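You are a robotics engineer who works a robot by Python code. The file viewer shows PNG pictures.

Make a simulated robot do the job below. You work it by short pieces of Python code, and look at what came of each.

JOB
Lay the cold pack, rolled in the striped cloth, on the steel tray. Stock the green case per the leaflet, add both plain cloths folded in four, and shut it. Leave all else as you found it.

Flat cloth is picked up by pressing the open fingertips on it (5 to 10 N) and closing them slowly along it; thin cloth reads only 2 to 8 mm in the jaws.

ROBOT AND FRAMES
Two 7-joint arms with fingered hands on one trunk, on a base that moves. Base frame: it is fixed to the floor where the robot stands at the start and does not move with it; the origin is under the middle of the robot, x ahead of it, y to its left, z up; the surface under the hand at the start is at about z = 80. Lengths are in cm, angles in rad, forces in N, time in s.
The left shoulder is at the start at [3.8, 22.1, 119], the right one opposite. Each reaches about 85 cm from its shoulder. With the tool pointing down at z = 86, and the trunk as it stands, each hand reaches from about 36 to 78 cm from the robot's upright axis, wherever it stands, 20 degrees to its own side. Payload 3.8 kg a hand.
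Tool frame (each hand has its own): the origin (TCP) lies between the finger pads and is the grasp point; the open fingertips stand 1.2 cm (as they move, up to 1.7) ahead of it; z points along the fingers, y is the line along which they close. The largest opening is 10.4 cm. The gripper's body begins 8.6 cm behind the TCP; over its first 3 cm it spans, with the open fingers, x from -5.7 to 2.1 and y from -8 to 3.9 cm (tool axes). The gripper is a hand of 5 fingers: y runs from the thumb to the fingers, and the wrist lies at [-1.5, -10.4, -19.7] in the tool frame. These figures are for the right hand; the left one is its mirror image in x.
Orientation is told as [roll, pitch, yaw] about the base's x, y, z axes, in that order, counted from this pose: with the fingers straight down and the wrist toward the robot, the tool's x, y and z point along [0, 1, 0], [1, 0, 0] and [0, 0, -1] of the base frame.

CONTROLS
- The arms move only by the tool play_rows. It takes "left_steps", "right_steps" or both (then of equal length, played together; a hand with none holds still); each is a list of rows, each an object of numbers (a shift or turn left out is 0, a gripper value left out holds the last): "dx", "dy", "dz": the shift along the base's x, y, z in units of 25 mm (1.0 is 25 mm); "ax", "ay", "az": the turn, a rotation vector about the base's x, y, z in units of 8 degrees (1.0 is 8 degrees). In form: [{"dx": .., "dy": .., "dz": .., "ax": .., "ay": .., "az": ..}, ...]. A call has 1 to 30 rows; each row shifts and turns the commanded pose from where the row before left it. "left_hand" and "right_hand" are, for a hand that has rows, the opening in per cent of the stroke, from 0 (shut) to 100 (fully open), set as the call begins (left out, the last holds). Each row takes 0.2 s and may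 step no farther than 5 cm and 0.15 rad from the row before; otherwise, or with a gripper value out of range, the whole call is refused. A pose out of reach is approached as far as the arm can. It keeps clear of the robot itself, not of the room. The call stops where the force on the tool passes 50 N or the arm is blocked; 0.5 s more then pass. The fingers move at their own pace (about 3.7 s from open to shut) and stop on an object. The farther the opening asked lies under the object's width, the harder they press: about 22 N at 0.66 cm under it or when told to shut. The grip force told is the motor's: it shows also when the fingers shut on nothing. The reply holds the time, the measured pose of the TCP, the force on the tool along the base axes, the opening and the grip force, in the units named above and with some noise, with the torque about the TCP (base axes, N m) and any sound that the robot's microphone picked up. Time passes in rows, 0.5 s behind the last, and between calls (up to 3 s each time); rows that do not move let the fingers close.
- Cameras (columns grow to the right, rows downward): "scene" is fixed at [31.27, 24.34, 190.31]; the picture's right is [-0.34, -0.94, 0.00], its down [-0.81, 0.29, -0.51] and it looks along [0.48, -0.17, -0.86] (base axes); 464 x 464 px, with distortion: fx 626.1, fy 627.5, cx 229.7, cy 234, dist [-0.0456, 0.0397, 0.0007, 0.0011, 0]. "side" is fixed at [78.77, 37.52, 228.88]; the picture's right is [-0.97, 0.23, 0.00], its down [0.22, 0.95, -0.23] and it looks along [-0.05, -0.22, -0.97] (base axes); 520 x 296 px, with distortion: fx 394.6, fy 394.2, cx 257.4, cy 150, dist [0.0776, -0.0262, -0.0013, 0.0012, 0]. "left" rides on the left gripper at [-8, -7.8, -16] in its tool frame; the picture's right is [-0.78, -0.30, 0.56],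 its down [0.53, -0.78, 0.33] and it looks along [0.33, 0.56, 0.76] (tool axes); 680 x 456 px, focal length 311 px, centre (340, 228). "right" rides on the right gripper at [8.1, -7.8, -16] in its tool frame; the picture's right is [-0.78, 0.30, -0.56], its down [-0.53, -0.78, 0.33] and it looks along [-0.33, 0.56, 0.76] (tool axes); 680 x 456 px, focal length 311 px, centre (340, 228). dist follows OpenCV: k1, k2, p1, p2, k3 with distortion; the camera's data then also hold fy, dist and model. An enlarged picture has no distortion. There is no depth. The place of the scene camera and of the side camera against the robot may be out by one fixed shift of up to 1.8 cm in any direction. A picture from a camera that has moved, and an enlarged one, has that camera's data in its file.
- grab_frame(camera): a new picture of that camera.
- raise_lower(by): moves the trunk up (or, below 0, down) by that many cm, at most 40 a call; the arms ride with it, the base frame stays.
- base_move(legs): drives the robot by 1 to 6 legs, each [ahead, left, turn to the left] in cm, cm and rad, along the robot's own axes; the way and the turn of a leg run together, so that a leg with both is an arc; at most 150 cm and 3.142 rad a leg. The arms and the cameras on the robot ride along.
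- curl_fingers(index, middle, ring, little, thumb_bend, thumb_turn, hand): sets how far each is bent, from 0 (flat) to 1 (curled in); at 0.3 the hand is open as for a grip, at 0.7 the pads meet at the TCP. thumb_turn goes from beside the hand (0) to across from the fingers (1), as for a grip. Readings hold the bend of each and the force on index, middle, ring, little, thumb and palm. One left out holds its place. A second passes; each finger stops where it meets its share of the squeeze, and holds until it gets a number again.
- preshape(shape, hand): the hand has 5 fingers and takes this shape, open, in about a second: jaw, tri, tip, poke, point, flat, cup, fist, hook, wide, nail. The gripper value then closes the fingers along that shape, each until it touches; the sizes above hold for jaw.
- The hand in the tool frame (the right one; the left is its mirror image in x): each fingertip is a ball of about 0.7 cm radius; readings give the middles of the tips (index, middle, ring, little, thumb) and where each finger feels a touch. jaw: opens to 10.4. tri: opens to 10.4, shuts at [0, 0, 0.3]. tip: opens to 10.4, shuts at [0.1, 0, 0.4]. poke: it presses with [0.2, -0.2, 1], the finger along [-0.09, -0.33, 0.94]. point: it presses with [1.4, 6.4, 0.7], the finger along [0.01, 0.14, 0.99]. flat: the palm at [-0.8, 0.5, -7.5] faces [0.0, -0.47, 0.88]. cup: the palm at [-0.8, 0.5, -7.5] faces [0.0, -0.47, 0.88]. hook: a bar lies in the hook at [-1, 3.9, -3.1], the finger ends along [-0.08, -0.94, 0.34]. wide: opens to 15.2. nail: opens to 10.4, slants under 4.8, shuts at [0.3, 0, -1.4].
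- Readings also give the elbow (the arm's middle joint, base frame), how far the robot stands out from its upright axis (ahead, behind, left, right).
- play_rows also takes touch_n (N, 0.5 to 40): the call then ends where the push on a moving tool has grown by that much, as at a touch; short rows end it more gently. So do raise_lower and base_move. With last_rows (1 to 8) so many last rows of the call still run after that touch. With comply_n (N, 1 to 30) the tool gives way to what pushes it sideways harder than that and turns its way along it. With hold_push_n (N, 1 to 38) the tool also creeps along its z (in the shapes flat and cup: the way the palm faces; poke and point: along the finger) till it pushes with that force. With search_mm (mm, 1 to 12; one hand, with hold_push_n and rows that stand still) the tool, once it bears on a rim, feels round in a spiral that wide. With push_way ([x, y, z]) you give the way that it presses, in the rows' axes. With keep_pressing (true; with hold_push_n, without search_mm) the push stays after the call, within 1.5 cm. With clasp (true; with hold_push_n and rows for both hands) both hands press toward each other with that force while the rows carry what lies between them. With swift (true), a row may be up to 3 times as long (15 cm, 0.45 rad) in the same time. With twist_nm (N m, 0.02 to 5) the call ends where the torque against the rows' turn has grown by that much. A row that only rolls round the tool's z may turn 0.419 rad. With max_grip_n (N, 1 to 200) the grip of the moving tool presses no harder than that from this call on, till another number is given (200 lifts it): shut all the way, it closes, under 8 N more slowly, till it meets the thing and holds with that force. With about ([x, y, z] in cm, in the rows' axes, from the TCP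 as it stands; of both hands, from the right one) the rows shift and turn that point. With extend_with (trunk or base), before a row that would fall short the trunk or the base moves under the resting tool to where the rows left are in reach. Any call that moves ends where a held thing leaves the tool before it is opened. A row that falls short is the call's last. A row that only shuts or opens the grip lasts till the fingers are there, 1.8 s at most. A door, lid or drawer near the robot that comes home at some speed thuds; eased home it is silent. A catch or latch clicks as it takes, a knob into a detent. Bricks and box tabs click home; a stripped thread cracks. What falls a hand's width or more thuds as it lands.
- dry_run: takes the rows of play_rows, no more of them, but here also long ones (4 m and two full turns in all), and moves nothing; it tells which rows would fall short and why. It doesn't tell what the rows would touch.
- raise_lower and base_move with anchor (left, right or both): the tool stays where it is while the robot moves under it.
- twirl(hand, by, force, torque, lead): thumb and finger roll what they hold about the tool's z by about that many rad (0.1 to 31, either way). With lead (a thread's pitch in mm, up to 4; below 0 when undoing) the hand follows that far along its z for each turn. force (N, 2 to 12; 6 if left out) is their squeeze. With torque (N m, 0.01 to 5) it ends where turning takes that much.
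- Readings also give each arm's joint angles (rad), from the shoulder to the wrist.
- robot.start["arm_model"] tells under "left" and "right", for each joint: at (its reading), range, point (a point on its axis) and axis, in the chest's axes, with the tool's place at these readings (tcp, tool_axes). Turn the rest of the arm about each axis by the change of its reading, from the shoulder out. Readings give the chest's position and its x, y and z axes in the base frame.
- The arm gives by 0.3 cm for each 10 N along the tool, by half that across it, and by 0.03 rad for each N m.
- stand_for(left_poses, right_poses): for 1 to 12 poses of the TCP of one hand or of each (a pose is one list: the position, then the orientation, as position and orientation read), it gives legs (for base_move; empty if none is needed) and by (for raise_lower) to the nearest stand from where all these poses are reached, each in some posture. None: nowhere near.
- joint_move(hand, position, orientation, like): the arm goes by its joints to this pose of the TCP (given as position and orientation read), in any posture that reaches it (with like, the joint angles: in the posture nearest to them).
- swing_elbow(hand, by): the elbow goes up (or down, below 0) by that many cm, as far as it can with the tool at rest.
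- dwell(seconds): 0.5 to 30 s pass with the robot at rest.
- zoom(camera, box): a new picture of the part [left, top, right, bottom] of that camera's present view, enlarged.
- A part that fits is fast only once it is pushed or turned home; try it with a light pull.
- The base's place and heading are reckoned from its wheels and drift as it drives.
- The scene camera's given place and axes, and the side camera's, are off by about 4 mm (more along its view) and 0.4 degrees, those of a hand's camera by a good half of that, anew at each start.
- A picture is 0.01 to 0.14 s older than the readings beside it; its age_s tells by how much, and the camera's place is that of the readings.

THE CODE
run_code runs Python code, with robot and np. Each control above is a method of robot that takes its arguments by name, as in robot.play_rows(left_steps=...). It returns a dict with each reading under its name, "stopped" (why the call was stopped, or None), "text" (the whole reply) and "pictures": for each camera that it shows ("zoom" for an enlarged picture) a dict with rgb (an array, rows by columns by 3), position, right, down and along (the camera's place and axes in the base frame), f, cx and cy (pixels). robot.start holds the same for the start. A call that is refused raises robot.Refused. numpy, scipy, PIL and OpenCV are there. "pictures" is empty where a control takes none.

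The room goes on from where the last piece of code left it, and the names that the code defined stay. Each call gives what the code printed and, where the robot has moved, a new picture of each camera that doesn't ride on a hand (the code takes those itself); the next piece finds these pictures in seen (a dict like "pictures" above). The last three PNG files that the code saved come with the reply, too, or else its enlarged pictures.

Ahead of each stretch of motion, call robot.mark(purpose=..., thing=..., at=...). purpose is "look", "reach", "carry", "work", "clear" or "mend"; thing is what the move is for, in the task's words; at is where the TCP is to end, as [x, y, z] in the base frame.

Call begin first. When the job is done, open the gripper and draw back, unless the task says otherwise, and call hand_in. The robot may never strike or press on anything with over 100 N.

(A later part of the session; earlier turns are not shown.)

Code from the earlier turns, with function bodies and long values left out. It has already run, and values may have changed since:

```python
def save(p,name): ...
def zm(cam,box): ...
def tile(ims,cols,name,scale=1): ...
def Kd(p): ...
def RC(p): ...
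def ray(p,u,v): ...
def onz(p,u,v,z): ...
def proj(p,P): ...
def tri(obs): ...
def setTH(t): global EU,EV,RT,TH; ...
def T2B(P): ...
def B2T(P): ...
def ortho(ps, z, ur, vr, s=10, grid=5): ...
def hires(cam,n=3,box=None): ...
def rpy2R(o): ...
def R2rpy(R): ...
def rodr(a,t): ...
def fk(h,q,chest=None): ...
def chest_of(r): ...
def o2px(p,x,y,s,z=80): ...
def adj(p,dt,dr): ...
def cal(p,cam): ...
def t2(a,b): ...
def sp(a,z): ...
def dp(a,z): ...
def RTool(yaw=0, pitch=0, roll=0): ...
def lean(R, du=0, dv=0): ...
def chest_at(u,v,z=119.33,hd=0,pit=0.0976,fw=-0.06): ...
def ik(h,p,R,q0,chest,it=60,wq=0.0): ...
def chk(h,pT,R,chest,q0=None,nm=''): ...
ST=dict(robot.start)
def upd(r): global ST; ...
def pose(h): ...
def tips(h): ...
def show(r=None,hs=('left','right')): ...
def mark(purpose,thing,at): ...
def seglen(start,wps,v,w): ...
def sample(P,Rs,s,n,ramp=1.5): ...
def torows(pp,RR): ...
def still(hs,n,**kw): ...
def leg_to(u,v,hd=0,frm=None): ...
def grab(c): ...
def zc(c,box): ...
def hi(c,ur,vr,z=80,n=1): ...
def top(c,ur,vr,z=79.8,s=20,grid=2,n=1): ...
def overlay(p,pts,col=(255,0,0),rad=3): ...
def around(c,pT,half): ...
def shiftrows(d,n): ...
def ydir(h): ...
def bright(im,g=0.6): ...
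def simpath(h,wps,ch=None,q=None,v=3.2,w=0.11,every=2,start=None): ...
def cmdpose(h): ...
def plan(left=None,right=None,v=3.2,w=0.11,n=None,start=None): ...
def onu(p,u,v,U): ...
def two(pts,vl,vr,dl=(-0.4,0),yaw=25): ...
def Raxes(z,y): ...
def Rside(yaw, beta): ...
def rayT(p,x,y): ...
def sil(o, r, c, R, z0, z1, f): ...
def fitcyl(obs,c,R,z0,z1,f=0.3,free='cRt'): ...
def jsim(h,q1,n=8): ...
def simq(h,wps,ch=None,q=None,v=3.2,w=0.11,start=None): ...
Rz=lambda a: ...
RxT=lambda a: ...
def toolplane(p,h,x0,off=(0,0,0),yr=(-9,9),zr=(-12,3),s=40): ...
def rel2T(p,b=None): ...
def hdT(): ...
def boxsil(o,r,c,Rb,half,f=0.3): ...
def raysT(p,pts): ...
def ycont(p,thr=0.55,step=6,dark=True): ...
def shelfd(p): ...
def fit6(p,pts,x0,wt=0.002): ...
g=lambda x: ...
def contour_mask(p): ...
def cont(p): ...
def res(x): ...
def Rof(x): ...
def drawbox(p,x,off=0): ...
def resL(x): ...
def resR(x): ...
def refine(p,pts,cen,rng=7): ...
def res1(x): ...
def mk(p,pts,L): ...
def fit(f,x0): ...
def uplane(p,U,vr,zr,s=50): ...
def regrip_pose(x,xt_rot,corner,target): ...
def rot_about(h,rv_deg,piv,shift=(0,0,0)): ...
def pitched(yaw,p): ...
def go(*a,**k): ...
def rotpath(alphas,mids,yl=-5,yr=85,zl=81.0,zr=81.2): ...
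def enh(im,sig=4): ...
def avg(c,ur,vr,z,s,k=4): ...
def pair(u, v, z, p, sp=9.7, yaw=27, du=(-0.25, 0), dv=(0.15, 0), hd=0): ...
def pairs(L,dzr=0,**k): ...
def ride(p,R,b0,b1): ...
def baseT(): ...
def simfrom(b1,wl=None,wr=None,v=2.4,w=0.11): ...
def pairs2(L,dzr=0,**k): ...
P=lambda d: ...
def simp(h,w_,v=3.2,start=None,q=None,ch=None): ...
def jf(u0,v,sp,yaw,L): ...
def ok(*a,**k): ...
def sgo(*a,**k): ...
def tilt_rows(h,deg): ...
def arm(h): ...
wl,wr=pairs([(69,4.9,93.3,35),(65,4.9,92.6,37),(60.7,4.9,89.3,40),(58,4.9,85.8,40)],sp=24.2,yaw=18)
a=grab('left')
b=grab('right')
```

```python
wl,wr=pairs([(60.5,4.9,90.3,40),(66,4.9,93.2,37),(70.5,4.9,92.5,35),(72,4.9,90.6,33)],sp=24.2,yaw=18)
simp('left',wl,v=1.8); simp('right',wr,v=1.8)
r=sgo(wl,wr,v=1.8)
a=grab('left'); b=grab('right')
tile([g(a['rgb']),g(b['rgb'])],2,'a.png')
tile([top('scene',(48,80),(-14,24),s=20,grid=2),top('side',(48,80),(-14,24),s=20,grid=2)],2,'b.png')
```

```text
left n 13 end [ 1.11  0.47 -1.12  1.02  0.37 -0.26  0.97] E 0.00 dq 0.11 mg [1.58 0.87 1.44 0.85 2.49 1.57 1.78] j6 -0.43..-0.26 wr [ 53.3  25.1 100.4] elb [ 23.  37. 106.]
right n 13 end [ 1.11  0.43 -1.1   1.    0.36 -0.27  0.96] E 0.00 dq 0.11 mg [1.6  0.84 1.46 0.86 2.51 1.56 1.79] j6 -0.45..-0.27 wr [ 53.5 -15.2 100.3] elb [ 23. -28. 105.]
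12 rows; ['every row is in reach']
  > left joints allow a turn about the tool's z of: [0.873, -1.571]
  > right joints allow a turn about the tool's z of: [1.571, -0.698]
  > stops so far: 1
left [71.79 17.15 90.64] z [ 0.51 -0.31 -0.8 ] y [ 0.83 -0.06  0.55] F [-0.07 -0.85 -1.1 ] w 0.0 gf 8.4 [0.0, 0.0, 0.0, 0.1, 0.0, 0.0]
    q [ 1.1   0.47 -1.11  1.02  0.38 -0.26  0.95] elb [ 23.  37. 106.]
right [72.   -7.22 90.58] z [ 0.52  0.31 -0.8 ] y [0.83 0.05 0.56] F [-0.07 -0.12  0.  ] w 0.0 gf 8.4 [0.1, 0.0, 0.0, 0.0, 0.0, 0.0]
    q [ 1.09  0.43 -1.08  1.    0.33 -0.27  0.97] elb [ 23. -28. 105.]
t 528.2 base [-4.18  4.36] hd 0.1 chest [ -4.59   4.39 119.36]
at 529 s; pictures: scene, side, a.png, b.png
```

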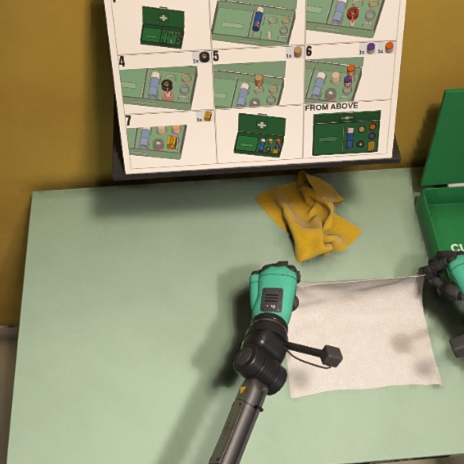

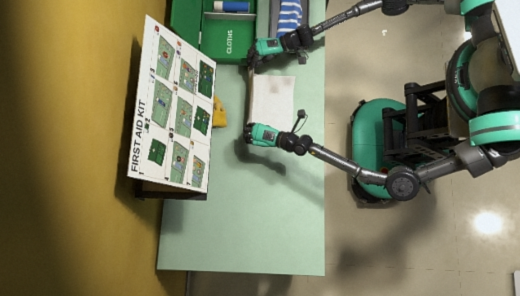

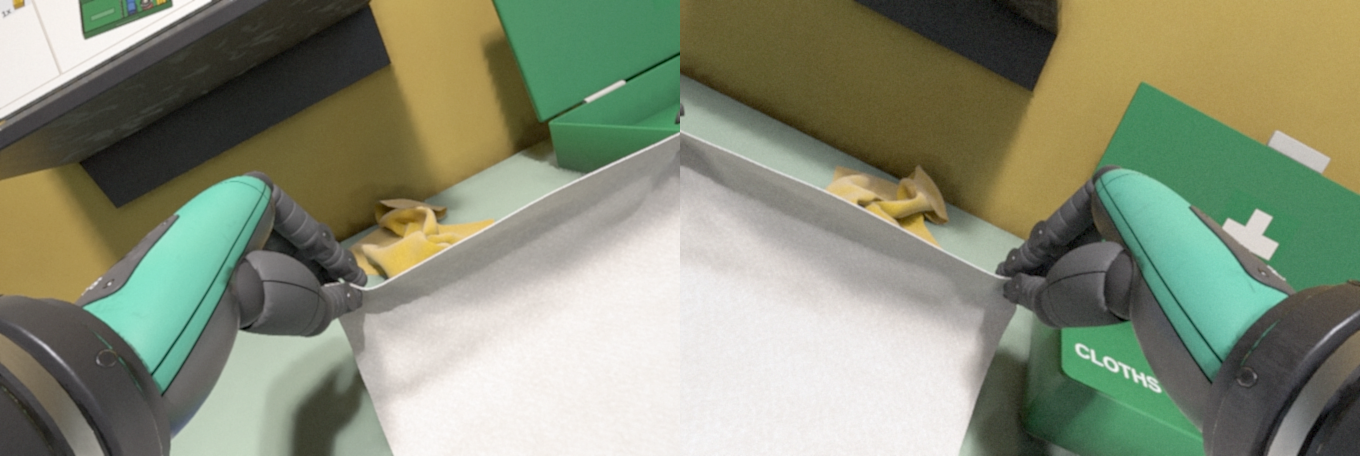

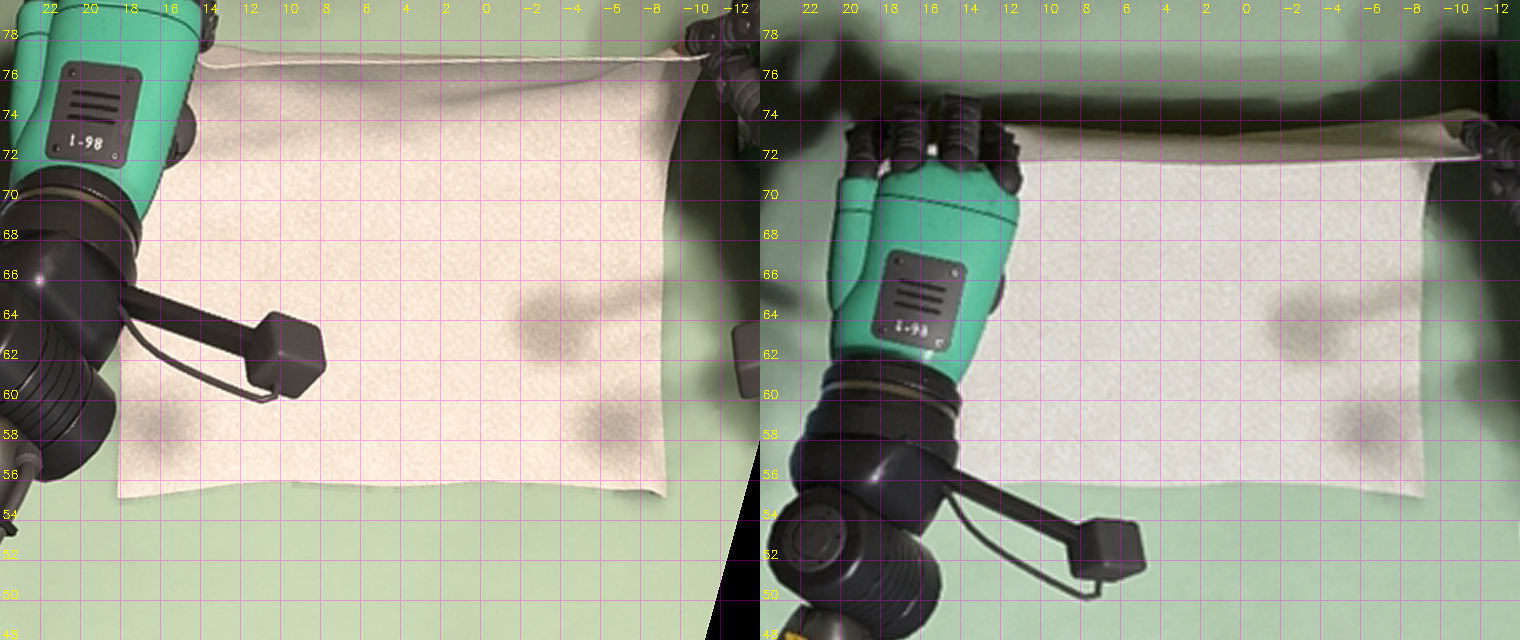

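```python
wl,wr=pairs([(68.5,4.9,90.6,34),(64.5,4.9,89.8,36),(61,4.9,87.5,38),(58.2,4.9,84.6,39)],sp=24.2,yaw=18)
r=sgo(wl,wr,v=1.6)
a=grab('left'); b=grab('right')
tile([g(a['rgb']),g(b['rgb'])],2,'a.png')
tile([top('scene',(48,80),(-14,24),s=20,grid=2),top('side',(48,80),(-14,24),s=20,grid=2)],2,'b.png')
```

```text
12 rows; ['every row is in reach']
  > left joints allow a turn about the tool's z of: [5.411, -1.745]
  > right joints allow a turn about the tool's z of: [1.745, -5.411]
  > stops so far: 1
left [57.89 17.15 84.56] z [ 0.59 -0.3  -0.75] y [ 0.77 -0.05  0.63] F [-0.02 -1.04 -0.7 ] w 0.0 gf 8.1 [0.0, 0.0, 0.0, 0.0, 0.0, 0.0]
    q [ 0.43  0.58 -0.66  1.61 -0.31 -0.33  1.21] elb [10. 41. 96.]
right [58.16 -7.18 84.63] z [ 0.59  0.3  -0.75] y [0.78 0.06 0.63] F [0.19 0.05 0.  ] w 0.0 gf 8.3 [0.1, 0.0, 0.1, 0.0, 0.0, 0.0]
    q [ 0.46  0.56 -0.69  1.6  -0.31 -0.36  1.21] elb [ 11. -32.  96.]
t 531.5 base [-4.18  4.36] hd 0.1 chest [ -4.58   4.4  119.4 ]
at 532 s; pictures: scene, side, a.png, b.png
```

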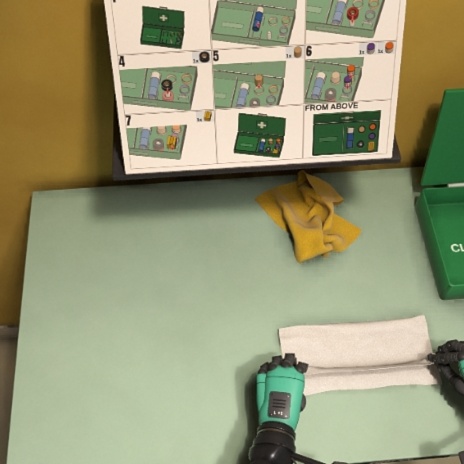

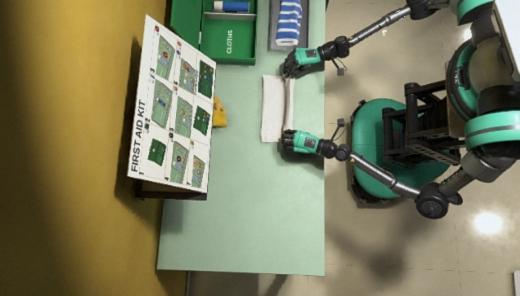

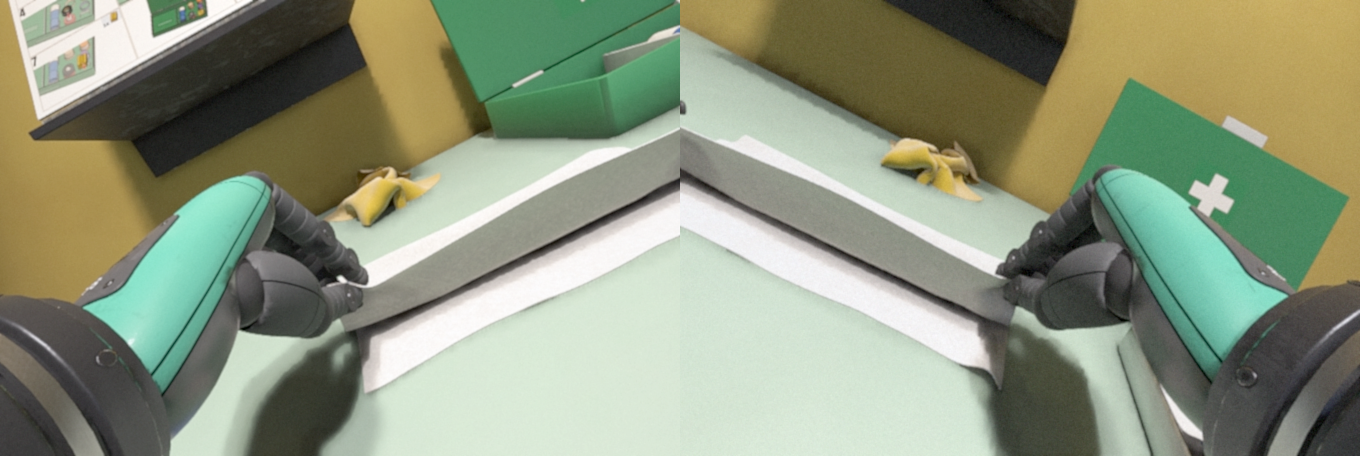

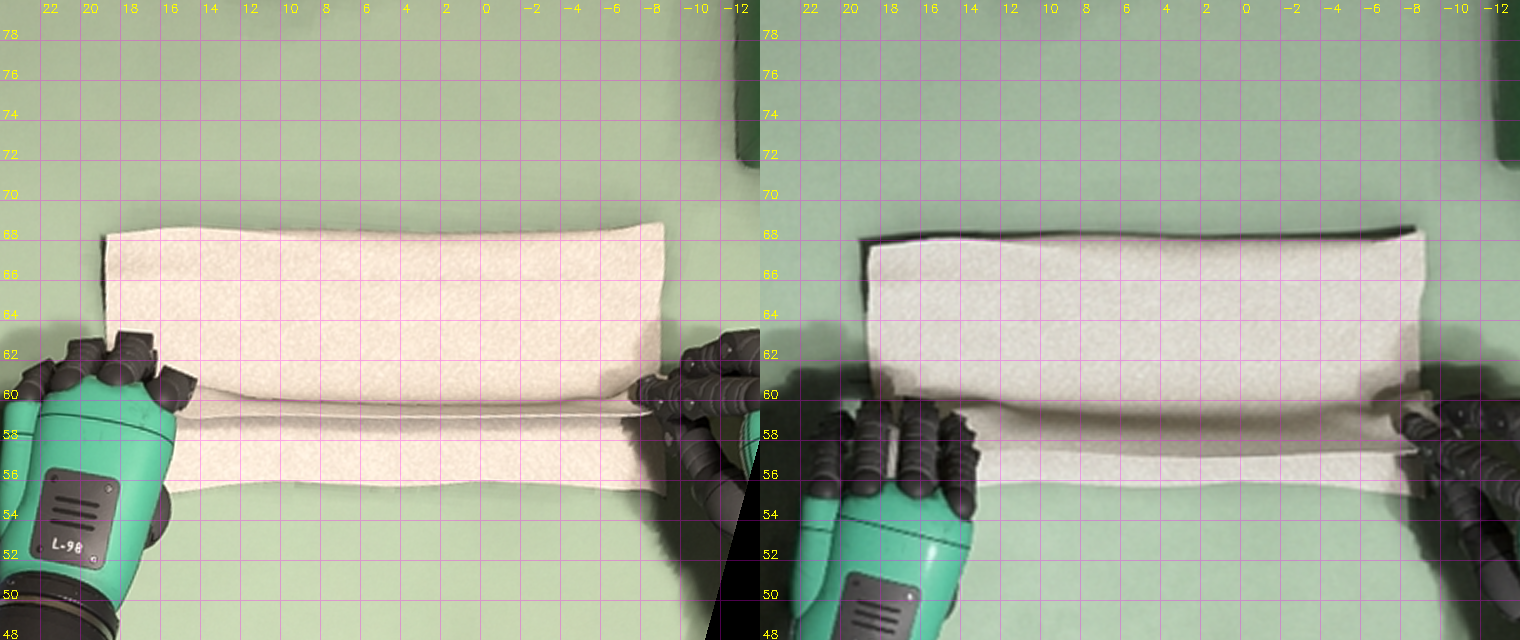

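```python
wl,wr=pairs([(56.7,4.9,82.4,38)],sp=24.2,yaw=18)
r=sgo(wl,wr,v=1.0,quiet=True); print(ST['left_contact_force'],ST['right_contact_force'])
mark('clear','white cloth',[50,4.9,86])
r=upd(robot.play_rows(left_steps=shiftrows([-0.4,0,0.3],5),right_steps=shiftrows([-0.4,0,0.3],5),left_hand=26,right_hand=26)); show(r)
wl,wr=pairs([(53,4.9,83.4,38),(50.5,4.9,87,34)],sp=26,yaw=18)
r=sgo(wl,wr,v=1.8)
a=grab('left'); b=grab('right')
tile([g(a['rgb']),g(b['rgb'])],2,'a.png')
tile([top('scene',(48,76),(-14,24),s=24,grid=2),top('side',(48,76),(-14,24),s=24,grid=2)],2,'b.png')
```

```text
5 rows; ['every row is in reach']
[-0.6, -1.2, -0.7] [0.4, 0.4, 0.1]
  > left joints allow a turn about the tool's z of: [5.411, -1.571]
  > right joints allow a turn about the tool's z of: [1.396, -5.411]
  > stops so far: 1
left [56.07 17.17 82.67] z [ 0.58 -0.3  -0.76] y [ 0.78 -0.05  0.62] F [-0.12 -1.07 -1.  ] w 2.64 gf 0.2 [0.0, 0.2, 0.0, 0.0, 0.0, 0.1]
    q [ 0.35  0.57 -0.63  1.63 -0.35 -0.32  1.21] elb [ 8. 41. 95.]
right [56.28 -7.23 82.72] z [ 0.59  0.31 -0.75] y [0.77 0.06 0.63] F [-0.03  0.1   0.1 ] w 2.98 gf 0.0 [0.0, 0.0, 0.0, 0.0, 0.1, 0.0]
    q [ 0.36  0.54 -0.63  1.62 -0.38 -0.32  1.22] elb [  8. -31.  94.]
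t 534.5 base [-4.18  4.36] hd 0.1 chest [ -4.6   4.4 119.4]
6 rows; ['every row is in reach']
  > left joints allow a turn about the tool's z of: [5.411, -2.269]
  > right joints allow a turn about the tool's z of: [2.094, -5.411]
  > stops so far: 1
left [50.15 18.   86.97] z [ 0.53 -0.31 -0.79] y [ 0.82 -0.05  0.57] F [ 0.09 -0.7  -0.8 ] w 2.62 gf 0.0 [0.0, 0.1, 0.0, 0.0, 0.0, 0.0]
    q [ 0.28  0.81 -0.64  1.97 -0.19 -0.53  1.23] elb [ 6. 46. 98.]
right [50.53 -8.09 86.95] z [ 0.53  0.3  -0.8 ] y [0.82 0.05 0.56] F [-0.11  0.39  0.  ] w 2.96 gf 0.1 [0.0, 0.0, 0.0, 0.0, 0.0, 0.1]
    q [ 0.3   0.76 -0.65  1.96 -0.18 -0.55  1.19] elb [  6. -36.  97.]
t 536.2 base [-4.18  4.36] hd 0.1 chest [ -4.59   4.39 119.4 ]
at 536 s; pictures: scene, side, a.png, b.png
```

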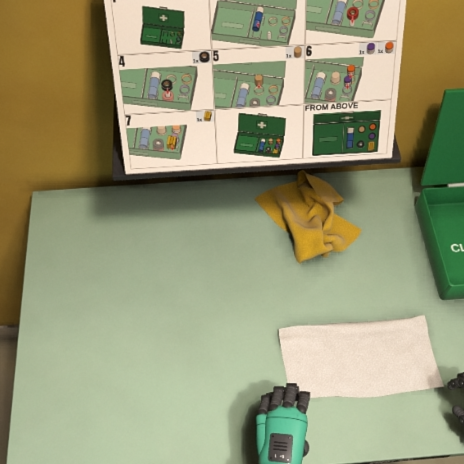

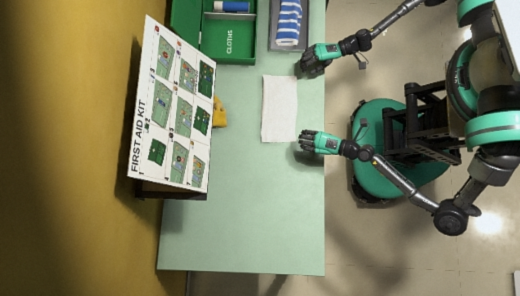

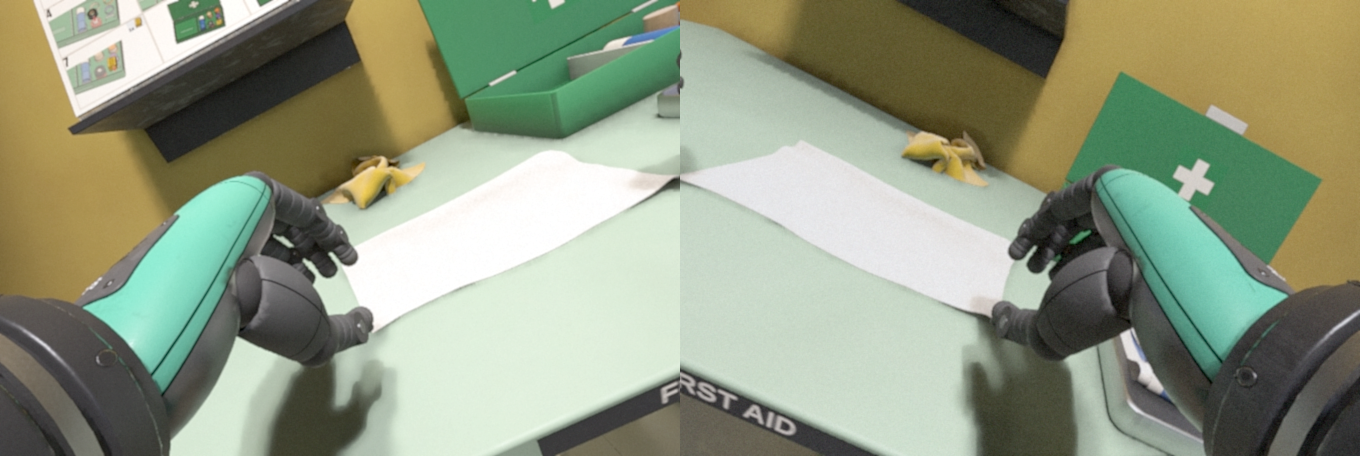

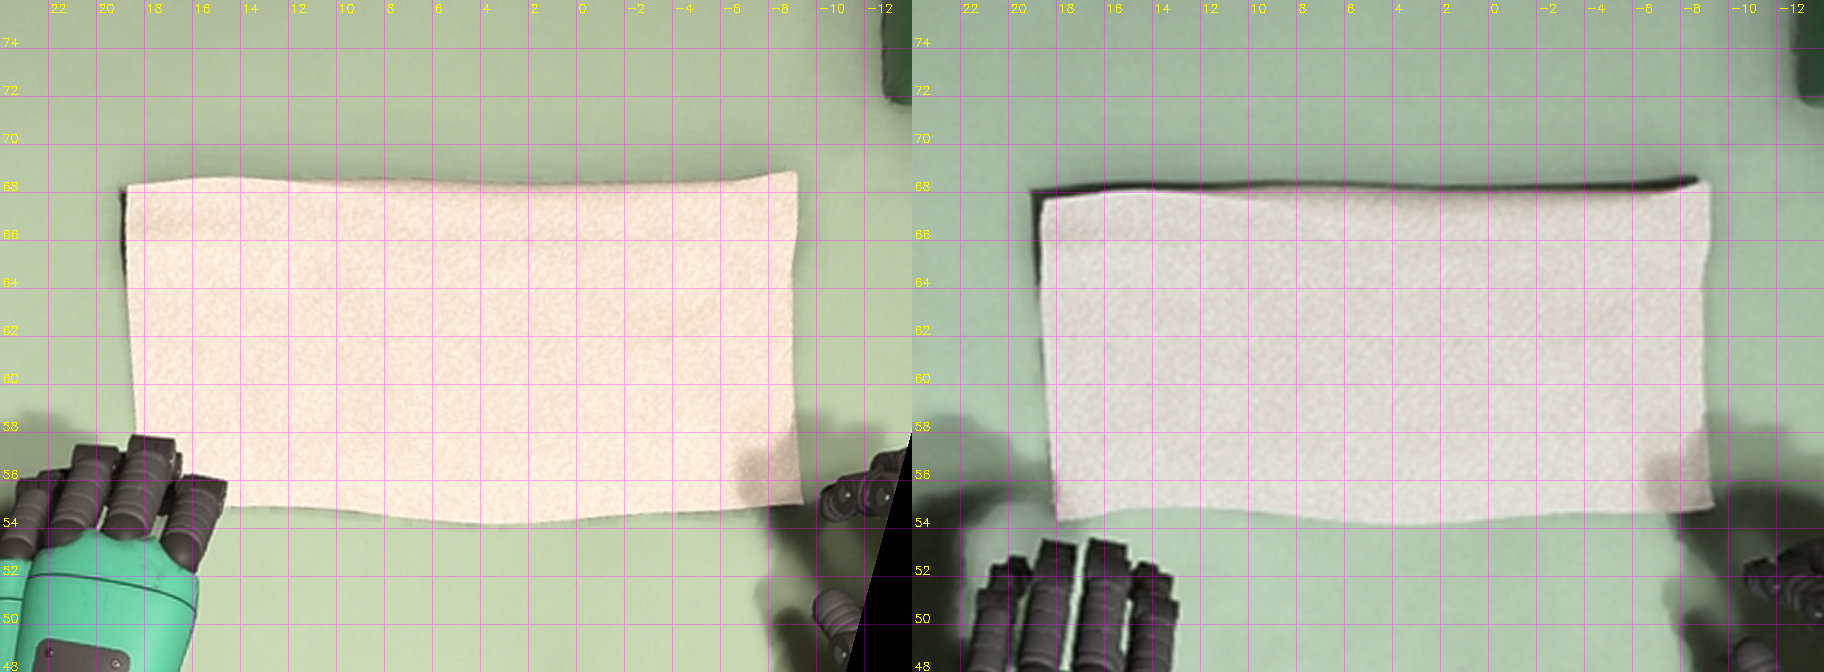

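```python
wl1=[([55,13,90],RTool(-45,14)),([60.4,5.6,86.5],RTool(-86,2)),([60.7,5.0,81.5],RTool(-88,0.9))]
wl2=[([60.3,5,81],RTool(-68,0.9)),([59,5,81],RTool(-43,0.9)),([57,5,81],RTool(-18,0.9)),([54.7,5,81],RTool(-1.8,0.9))]
wr1=[([42,-6,89],RTool(22,48)),([37.5,-2,85.5],RTool(27,70)),([37,-0.5,82],RTool(27,79))]
simp('left',wl1+wl2); simp('right',wr1)
mark('reach','white cloth',[60.7,5,81.5])
r=sgo(wl1,wr1,v=2.4,left_hand=100,right_hand=52)
r=still(['left'],4,hold_push_n=7); print(arm('left'))
```

```text
left n 32 end [ 1.68  0.21 -2.16  1.35  0.91 -0.83  1.57] E 2.82 dq 0.42 mg [1.29 0.34 0.39 0.17 0.78 0.82 1.43] j6 -1.19..-0.44 wr [ 44.    6.8 100.6] elb [ 28.  30. 118.]
right n 11 end [-0.33 -0.3   0.09  1.58 -0.85  1.06  0.59] E 0.00 dq 0.45 mg [0.69 0.11 1.91 0.32 1.66 0.95 1.65] j6 -0.55..1.06 wr [ 18.7 -11.5  75.5] elb [-10.  -9.  92.]
18 rows; ['left hand would fall short: row 15, 16, 17, 18 (row 15: the arm is stretched; short by 0.8 cm and 0.07 rad; the last pose is in reach with the trunk moved by -15.0 cm; with extend_with the robot looks for a place from which the rows are in reach)']
Traceback (most recent call last):
  File "code185", line 6, in <module>
    r=sgo(wl1,wr1,v=2.4,left_hand=100,right_hand=52)
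  File "code164", line 5, in sgo
    if not ok(*a,**k): raise RuntimeError('dry run falls short')
                       ^^^^^^^^^^^^^^^^^^^^^^^^^^^^^^^^^^^^^^^^^
RuntimeError: dry run falls short
at 536 s; pictures: scene, side
```

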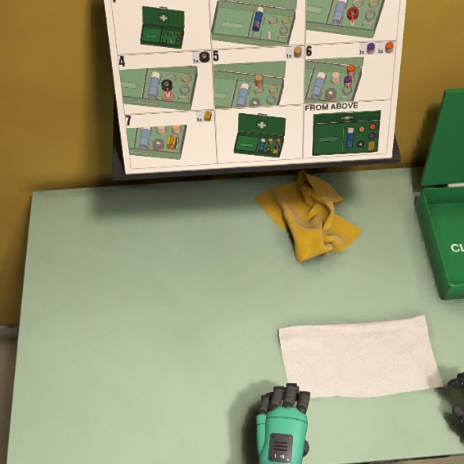

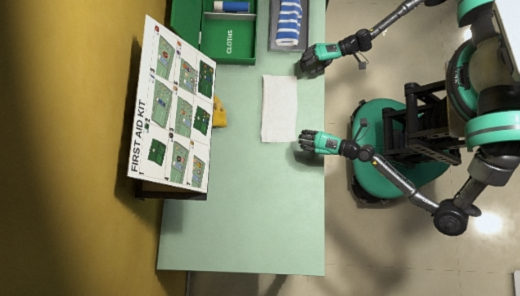

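```python
wl1=[([54.5,13,89.5],RTool(-33,16)),([59.4,5.6,86],RTool(-52,2)),([59.7,5.0,81.5],RTool(-53,0.9))]
wl2=[([59.5,4.8,81],RTool(-33,0.9)),([58.6,4.5,81],RTool(-8,0.9)),([56.8,4.2,81],RTool(17,0.9)),([54.6,4,81],RTool(33.2,0.9))]
wr1=[([43,-7,89],RTool(10,42)),([37.8,-4,86],RTool(5,62)),([37,-1.2,82.3],RTool(20,79))]
simp('left',wl1+wl2); simp('right',wr1+[([41.5,-0.5,81],RTool(27,80))])
print(ok(left=wl1+wl2), ok(wl1,wr1,v=2.4))
```

```text
left n 27 end [ 1.21  0.07 -1.45  1.1   0.46 -1.48  1.68] E 0.00 dq 0.23 mg [1.43 0.47 1.08 0.54 1.42 0.52 1.32] j6 -1.48..-0.53 wr [ 44.8  -0.6 100.6] elb [ 26.  26. 106.]
right n 14 end [ 0.21  0.53 -1.    1.4  -2.35 -1.05  2.8 ] E 0.00 dq 0.37 mg [0.89 0.9  1.57 0.28 0.51 0.95 0.21] j6 -1.06..-0.55 wr [ 23.3 -11.5  74.1] elb [  4. -30.  93.]
26 rows; ['every row is in reach']
15 rows; ['every row is in reach']
True True
at 536 s; pictures: scene, side
```

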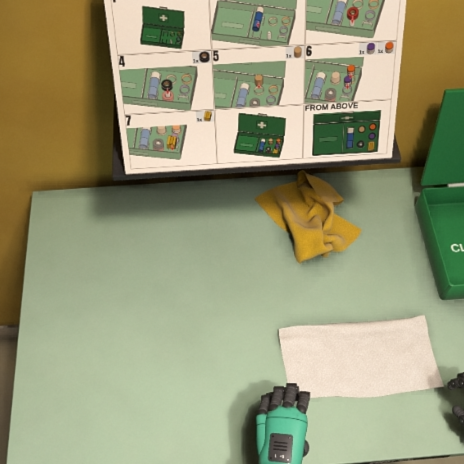

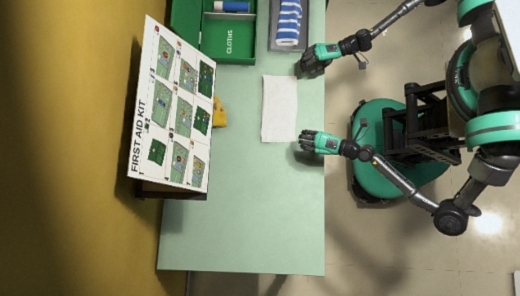

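```python
mark('reach','white cloth',[59.7,5,81.5])
r=go(wl1,wr1,v=2.4,left_hand=100,right_hand=52)
r=still(['left'],5,hold_push_n=7); print(arm('left'))
tile([top('scene',(48,76),(-14,24),s=20,grid=2),g(grab('left')['rgb'])],2,'b.png')
```

```text
> left joints allow a turn about the tool's z of: [0.349, -1.745]
  > right joints allow a turn about the tool's z of: [1.222, -2.618]
  > stops so far: 1
left [59.74  5.   81.56] z [ 0.   -0.01 -1.  ] y [ 0.6  -0.8   0.01] F [ 0.4 -0.3  0.1] w 9.55 gf 0.1 [0.1, 0.0, 0.1, 0.0, 0.1, 0.0]
    q [ 1.21  0.2  -1.24  0.82  1.38 -0.83 -0.48] elb [ 26.  30. 107.]
right [37.   -1.22 82.36] z [ 0.92  0.34 -0.19] y [0.18 0.06 0.98] F [ 0.18 -0.26  0.2 ] w 5.32 gf 0.1 [0.0, 0.0, 0.1, 0.0, 0.0, 0.0]
    q [ 0.06  0.59 -0.99  1.61 -2.23 -1.08  2.56] elb [  0. -32.  93.]
t 539.7 base [-4.18  4.36] hd 0.1 chest [ -4.62   4.38 119.42]
  > left joints allow a turn about the tool's z of: [0.175, -1.745]
  > stops so far: 1
left [59.87  4.89 80.77] z [ 0.01 -0.01 -1.  ] y [ 0.6  -0.8   0.02] F [-0.09  0.7   7.1 ] w 9.54 gf 0.0 [0.1, 0.0, 0.0, 0.0, 0.1, 0.1]
    q [ 1.2   0.18 -1.23  0.78  1.39 -0.81 -0.51] elb [ 26.  29. 107.]
t 541.1 base [-4.19  4.35] hd 0.1 chest [ -4.68   4.38 119.41]
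(0.9111390684287233, np.float64(7.1))
at 541 s; pictures: scene, side, b.png
```

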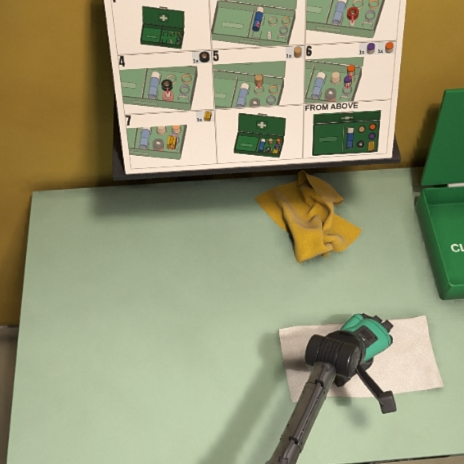

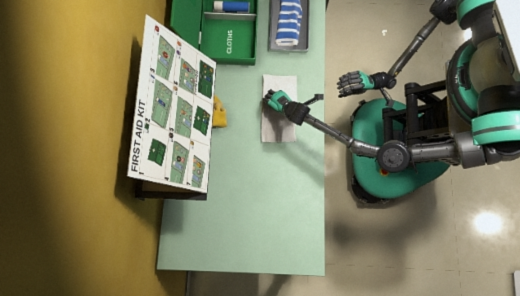

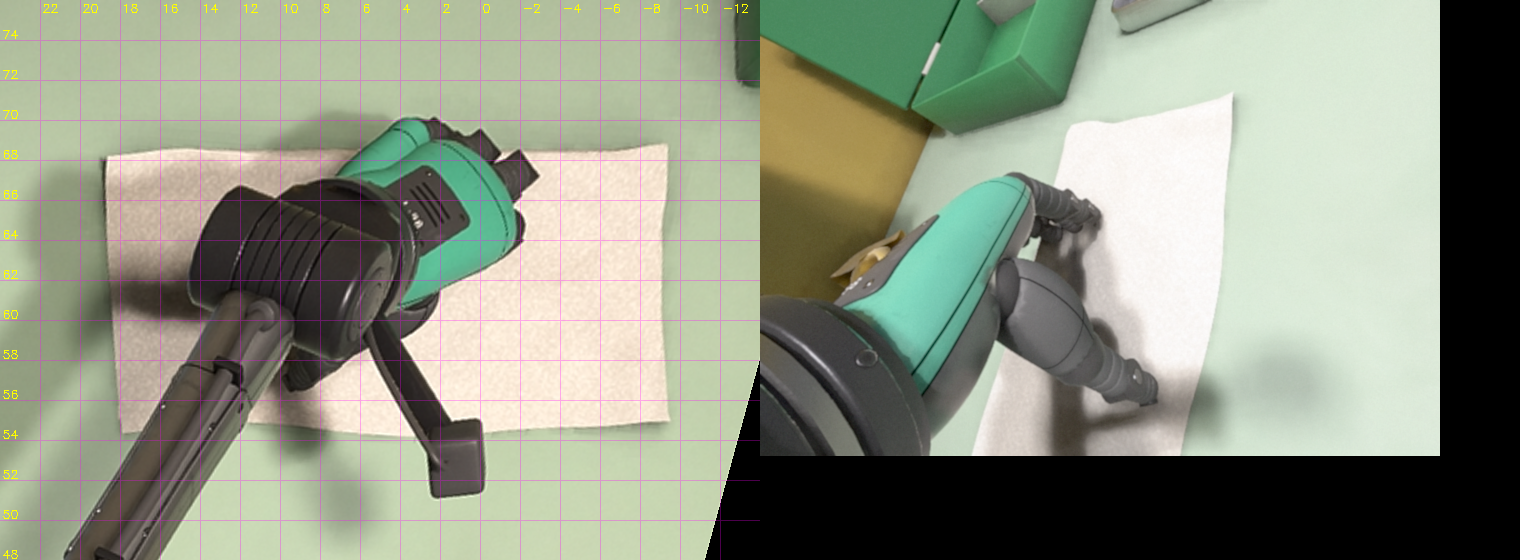

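```python
mark('work','white cloth',[54.6,4,80.8])
z0=cmdpose('left')[0][2]
w2=[(np.r_[p[:2],z0],R) for p,R in wl2]
r=go(left=w2,v=1.5,w=0.1,hold_push_n=7); print(arm('left'))
tile([top('side',(36,72),(-10,20),s=24,grid=2),top('scene',(36,72),(-10,20),s=24,grid=2)],2,'b.png')
tile([uplane(grab('right'),41.6,(-6,16),(74,84),s=45)],1,'a.png')
```

```text
> left joints allow a turn about the tool's z of: [2.269, -0.524]
  > stops so far: 1
left [54.56  4.03 80.77] z [ 0.02  0.   -1.  ] y [0.84 0.54 0.02] F [ 1.4  -0.54  8.9 ] w 9.3 gf 0.0 [0.0, 0.1, 0.1, 0.1, 0.0, 0.0]
    q [ 1.09  0.06 -1.27  1.1   0.28 -1.51  1.59] elb [ 24.  25. 104.]
t 545.6 base [-4.18  4.36] hd 0.1 chest [ -4.68   4.37 119.4 ]
(1.4040366409003897, np.float64(8.9))
at 547 s; pictures: scene, side, b.png, a.png
```

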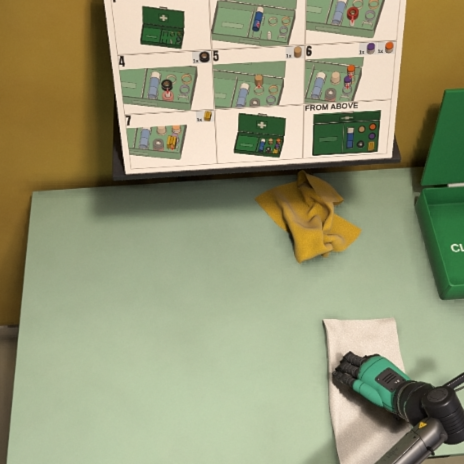

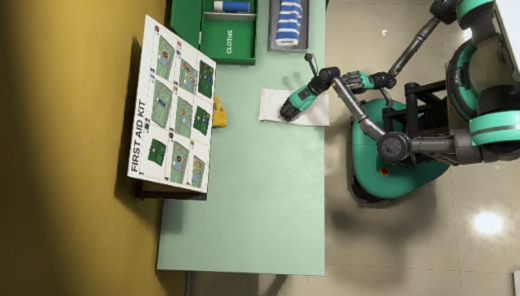

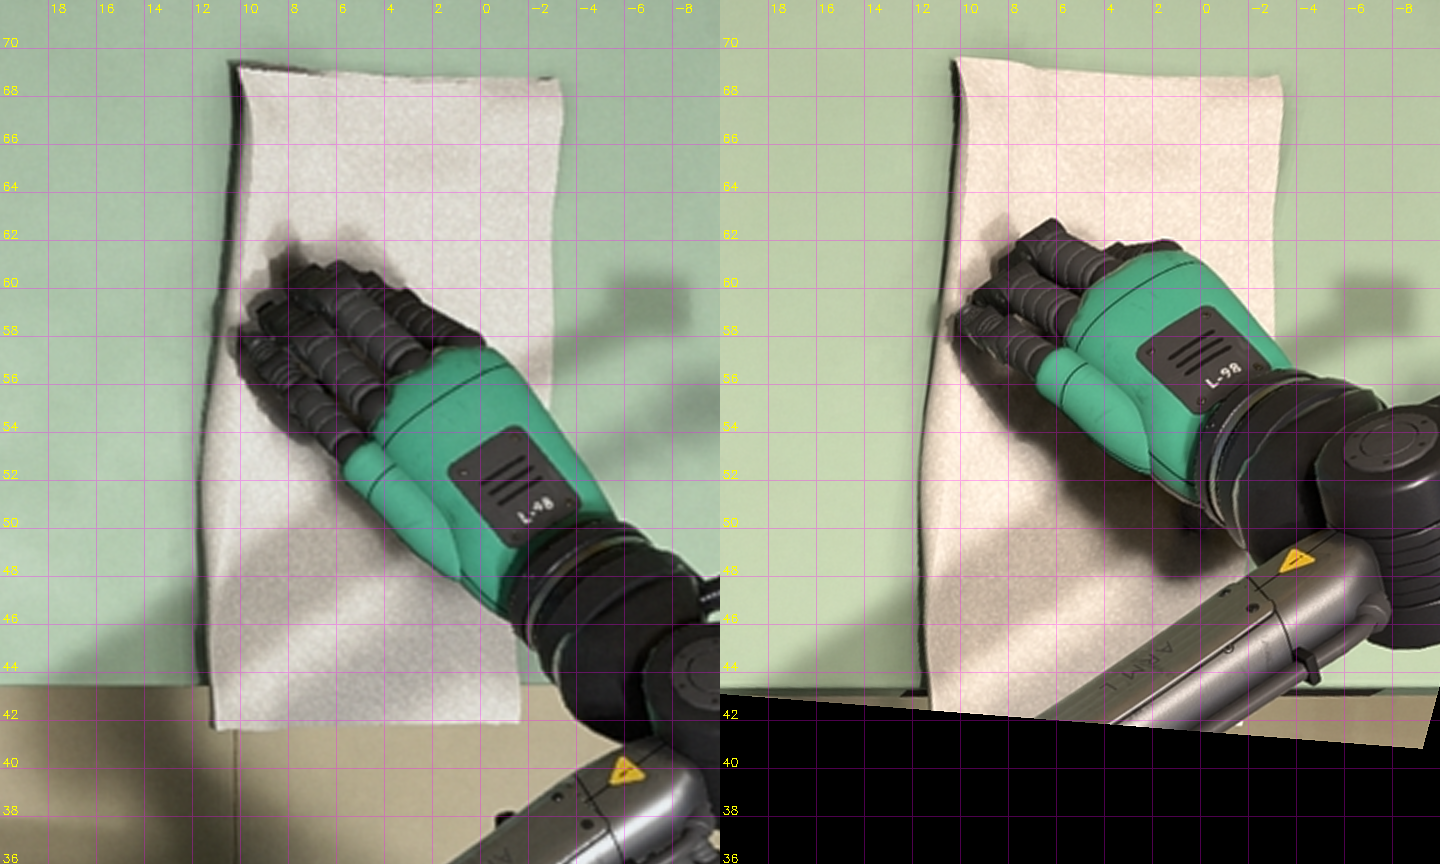

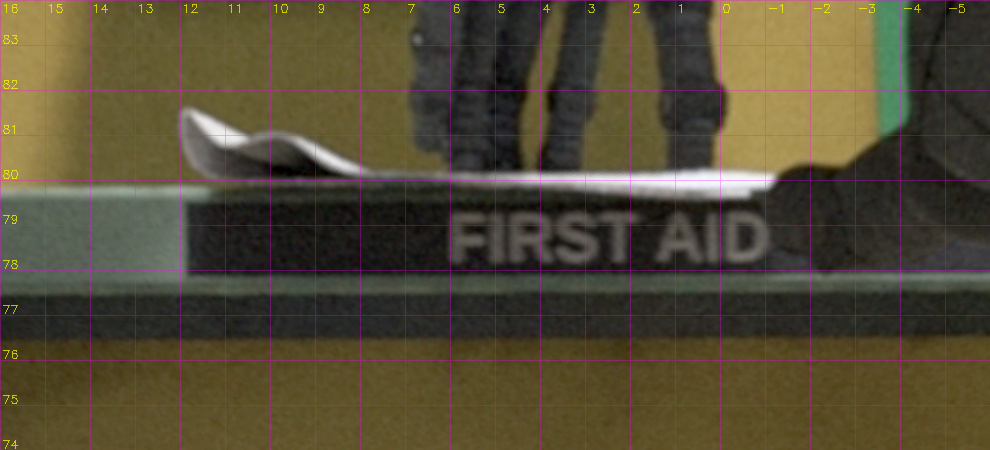

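```python
r=upd(robot.play_rows(left_steps=shiftrows([-0.85,0,0],3),hold_push_n=7)); show(r,['left'])
tile([top('side',(36,56),(-8,18),s=30,grid=1)],1,'b.png')
tile([uplane(grab('right'),41.0,(-6,16),(74,84),s=45)],1,'a.png')
wl=[([53.5,4.3,84],RTool(30,3)),([48,9,89],RTool(14,14)),([41,12.5,90],RTool(4,32)),([36.8,12,86.5],RTool(2,58)),([37,11,82],RTool(-16,77)),([41.4,10.55,81],RTool(-27,80))]
wr=[([41.7,0.85,81],RTool(27,80))]
simp('left',wl,v=2.6); simp('right',wr)
ok(wl,wr,v=2.6,w=0.13)
```

```text
> left joints allow a turn about the tool's z of: [2.269, -0.698]
  > stops so far: 1
left [53.78  4.03 80.78] z [ 0.02  0.01 -1.  ] y [0.84 0.54 0.02] F [ 1.88 -0.41  7.5 ] w 9.16 gf 0.0 [0.0, 0.0, 0.0, 0.0, 0.0, 0.0]
    q [ 1.08  0.07 -1.28  1.15  0.28 -1.54  1.6 ] elb [ 24.  26. 103.]
t 550.3 base [-4.18  4.35] hd 0.1 chest [ -4.66   4.37 119.4 ]
left n 21 end [ 0.91  0.59 -2.05  1.41 -1.58 -1.55  2.61] E 0.00 dq 0.20 mg [1.86 0.47 0.51 0.24 1.28 0.32 0.39] j6 -1.69..-1.54 wr [23.2 21.5 74.1] elb [ 17.  41. 100.]
right n 5 end [ 0.25  0.51 -1.05  1.39 -2.31 -1.06  2.76] E 0.00 dq 0.09 mg [1.21 0.91 1.51 0.9  0.56 0.93 0.24] j6 -1.08..-1.06 wr [ 23.5 -10.1  74.1] elb [  5. -30.  93.]
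18 rows; ['every row is in reach']
at 551 s; pictures: scene, side, b.png, a.png
```

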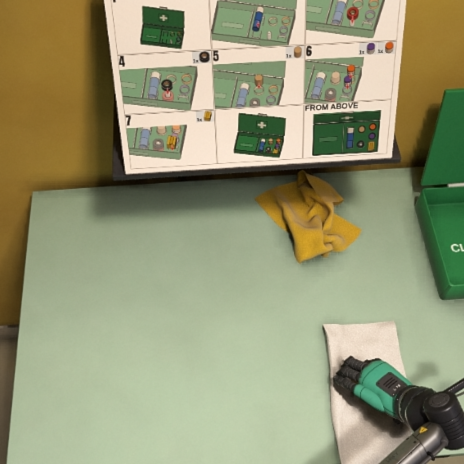

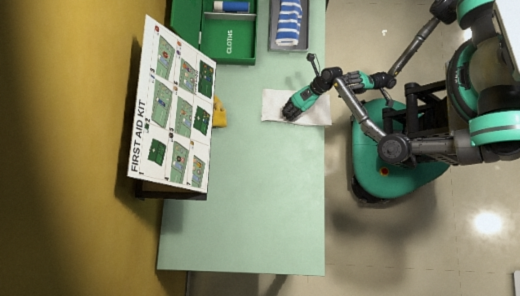

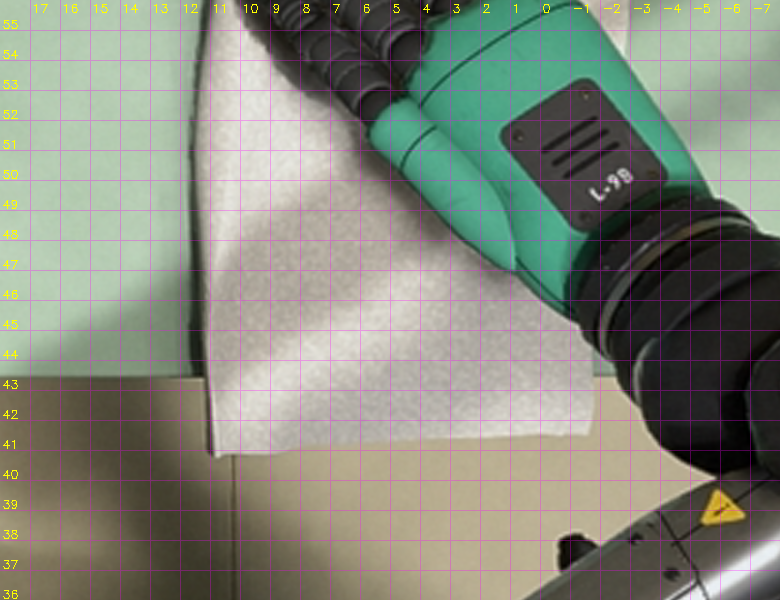

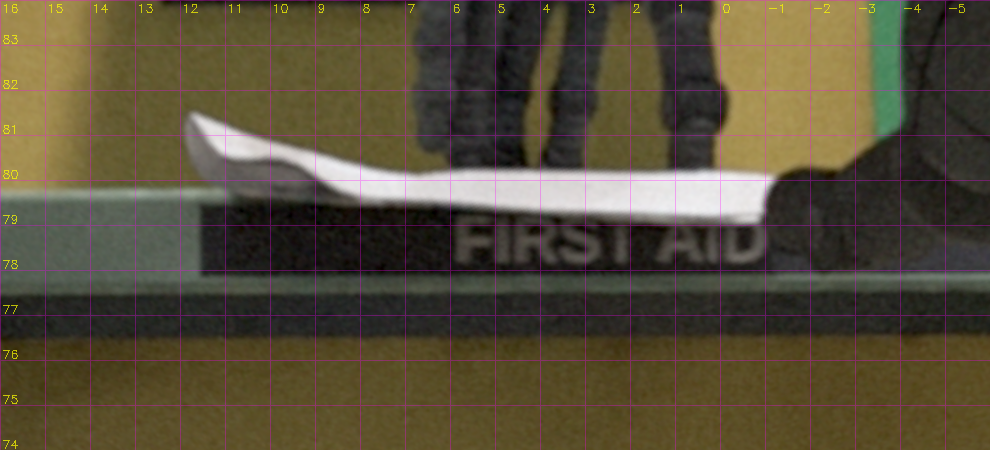

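```python
wr=[([39.3,0.4,81.0],RTool(25,80)),([41.7,0.85,80.9],RTool(27,80))]
mark('reach','white cloth',[41.4,10.5,81])
r=sgo(wl,wr,v=2.6,w=0.13,left_hand=52)
print(tips('left')[[0,4]],tips('right')[[0,4]])
tile([top('side',(34,52),(-8,18),s=36,grid=1)],1,'b.png')
a=grab('left'); b=grab('right')
tile([g(a['rgb']),g(b['rgb'])],2,'a.png')
```

```text
18 rows; ['every row is in reach']
  > left joints allow a turn about the tool's z of: [2.094, -0.698]
  > right joints allow a turn about the tool's z of: [0.873, -2.793]
  > stops so far: 1
left [41.28 10.6  81.08] z [ 0.88 -0.45 -0.18] y [ 0.16 -0.08  0.98] F [-1.02 -2.67 -1.4 ] w 5.41 gf 0.0 [0.0, 0.0, 0.0, 0.0, 0.0, 0.0]
    q [ 0.92  0.6  -2.07  1.43 -1.57 -1.55  2.6 ] elb [ 17.  41. 101.]
right [41.77  0.94 80.94] z [ 0.88  0.45 -0.17] y [0.15 0.08 0.99] F [0.  0.  0.1] w 5.32 gf 0.0 [0.0, 0.0, 0.1, 0.0, 0.0, 0.0]
    q [ 0.26  0.51 -1.07  1.38 -2.31 -1.07  2.76] elb [  5. -30.  93.]
t 555.6 base [-4.19  4.35] hd 0.1 chest [ -4.59   4.4  119.44]
[[41.94  9.63 84.35]
 [40.94 10.79 77.53]] [[42.25  1.81 84.2 ]
 [41.54  0.81 77.44]]
at 556 s; pictures: scene, side, b.png, a.png
```

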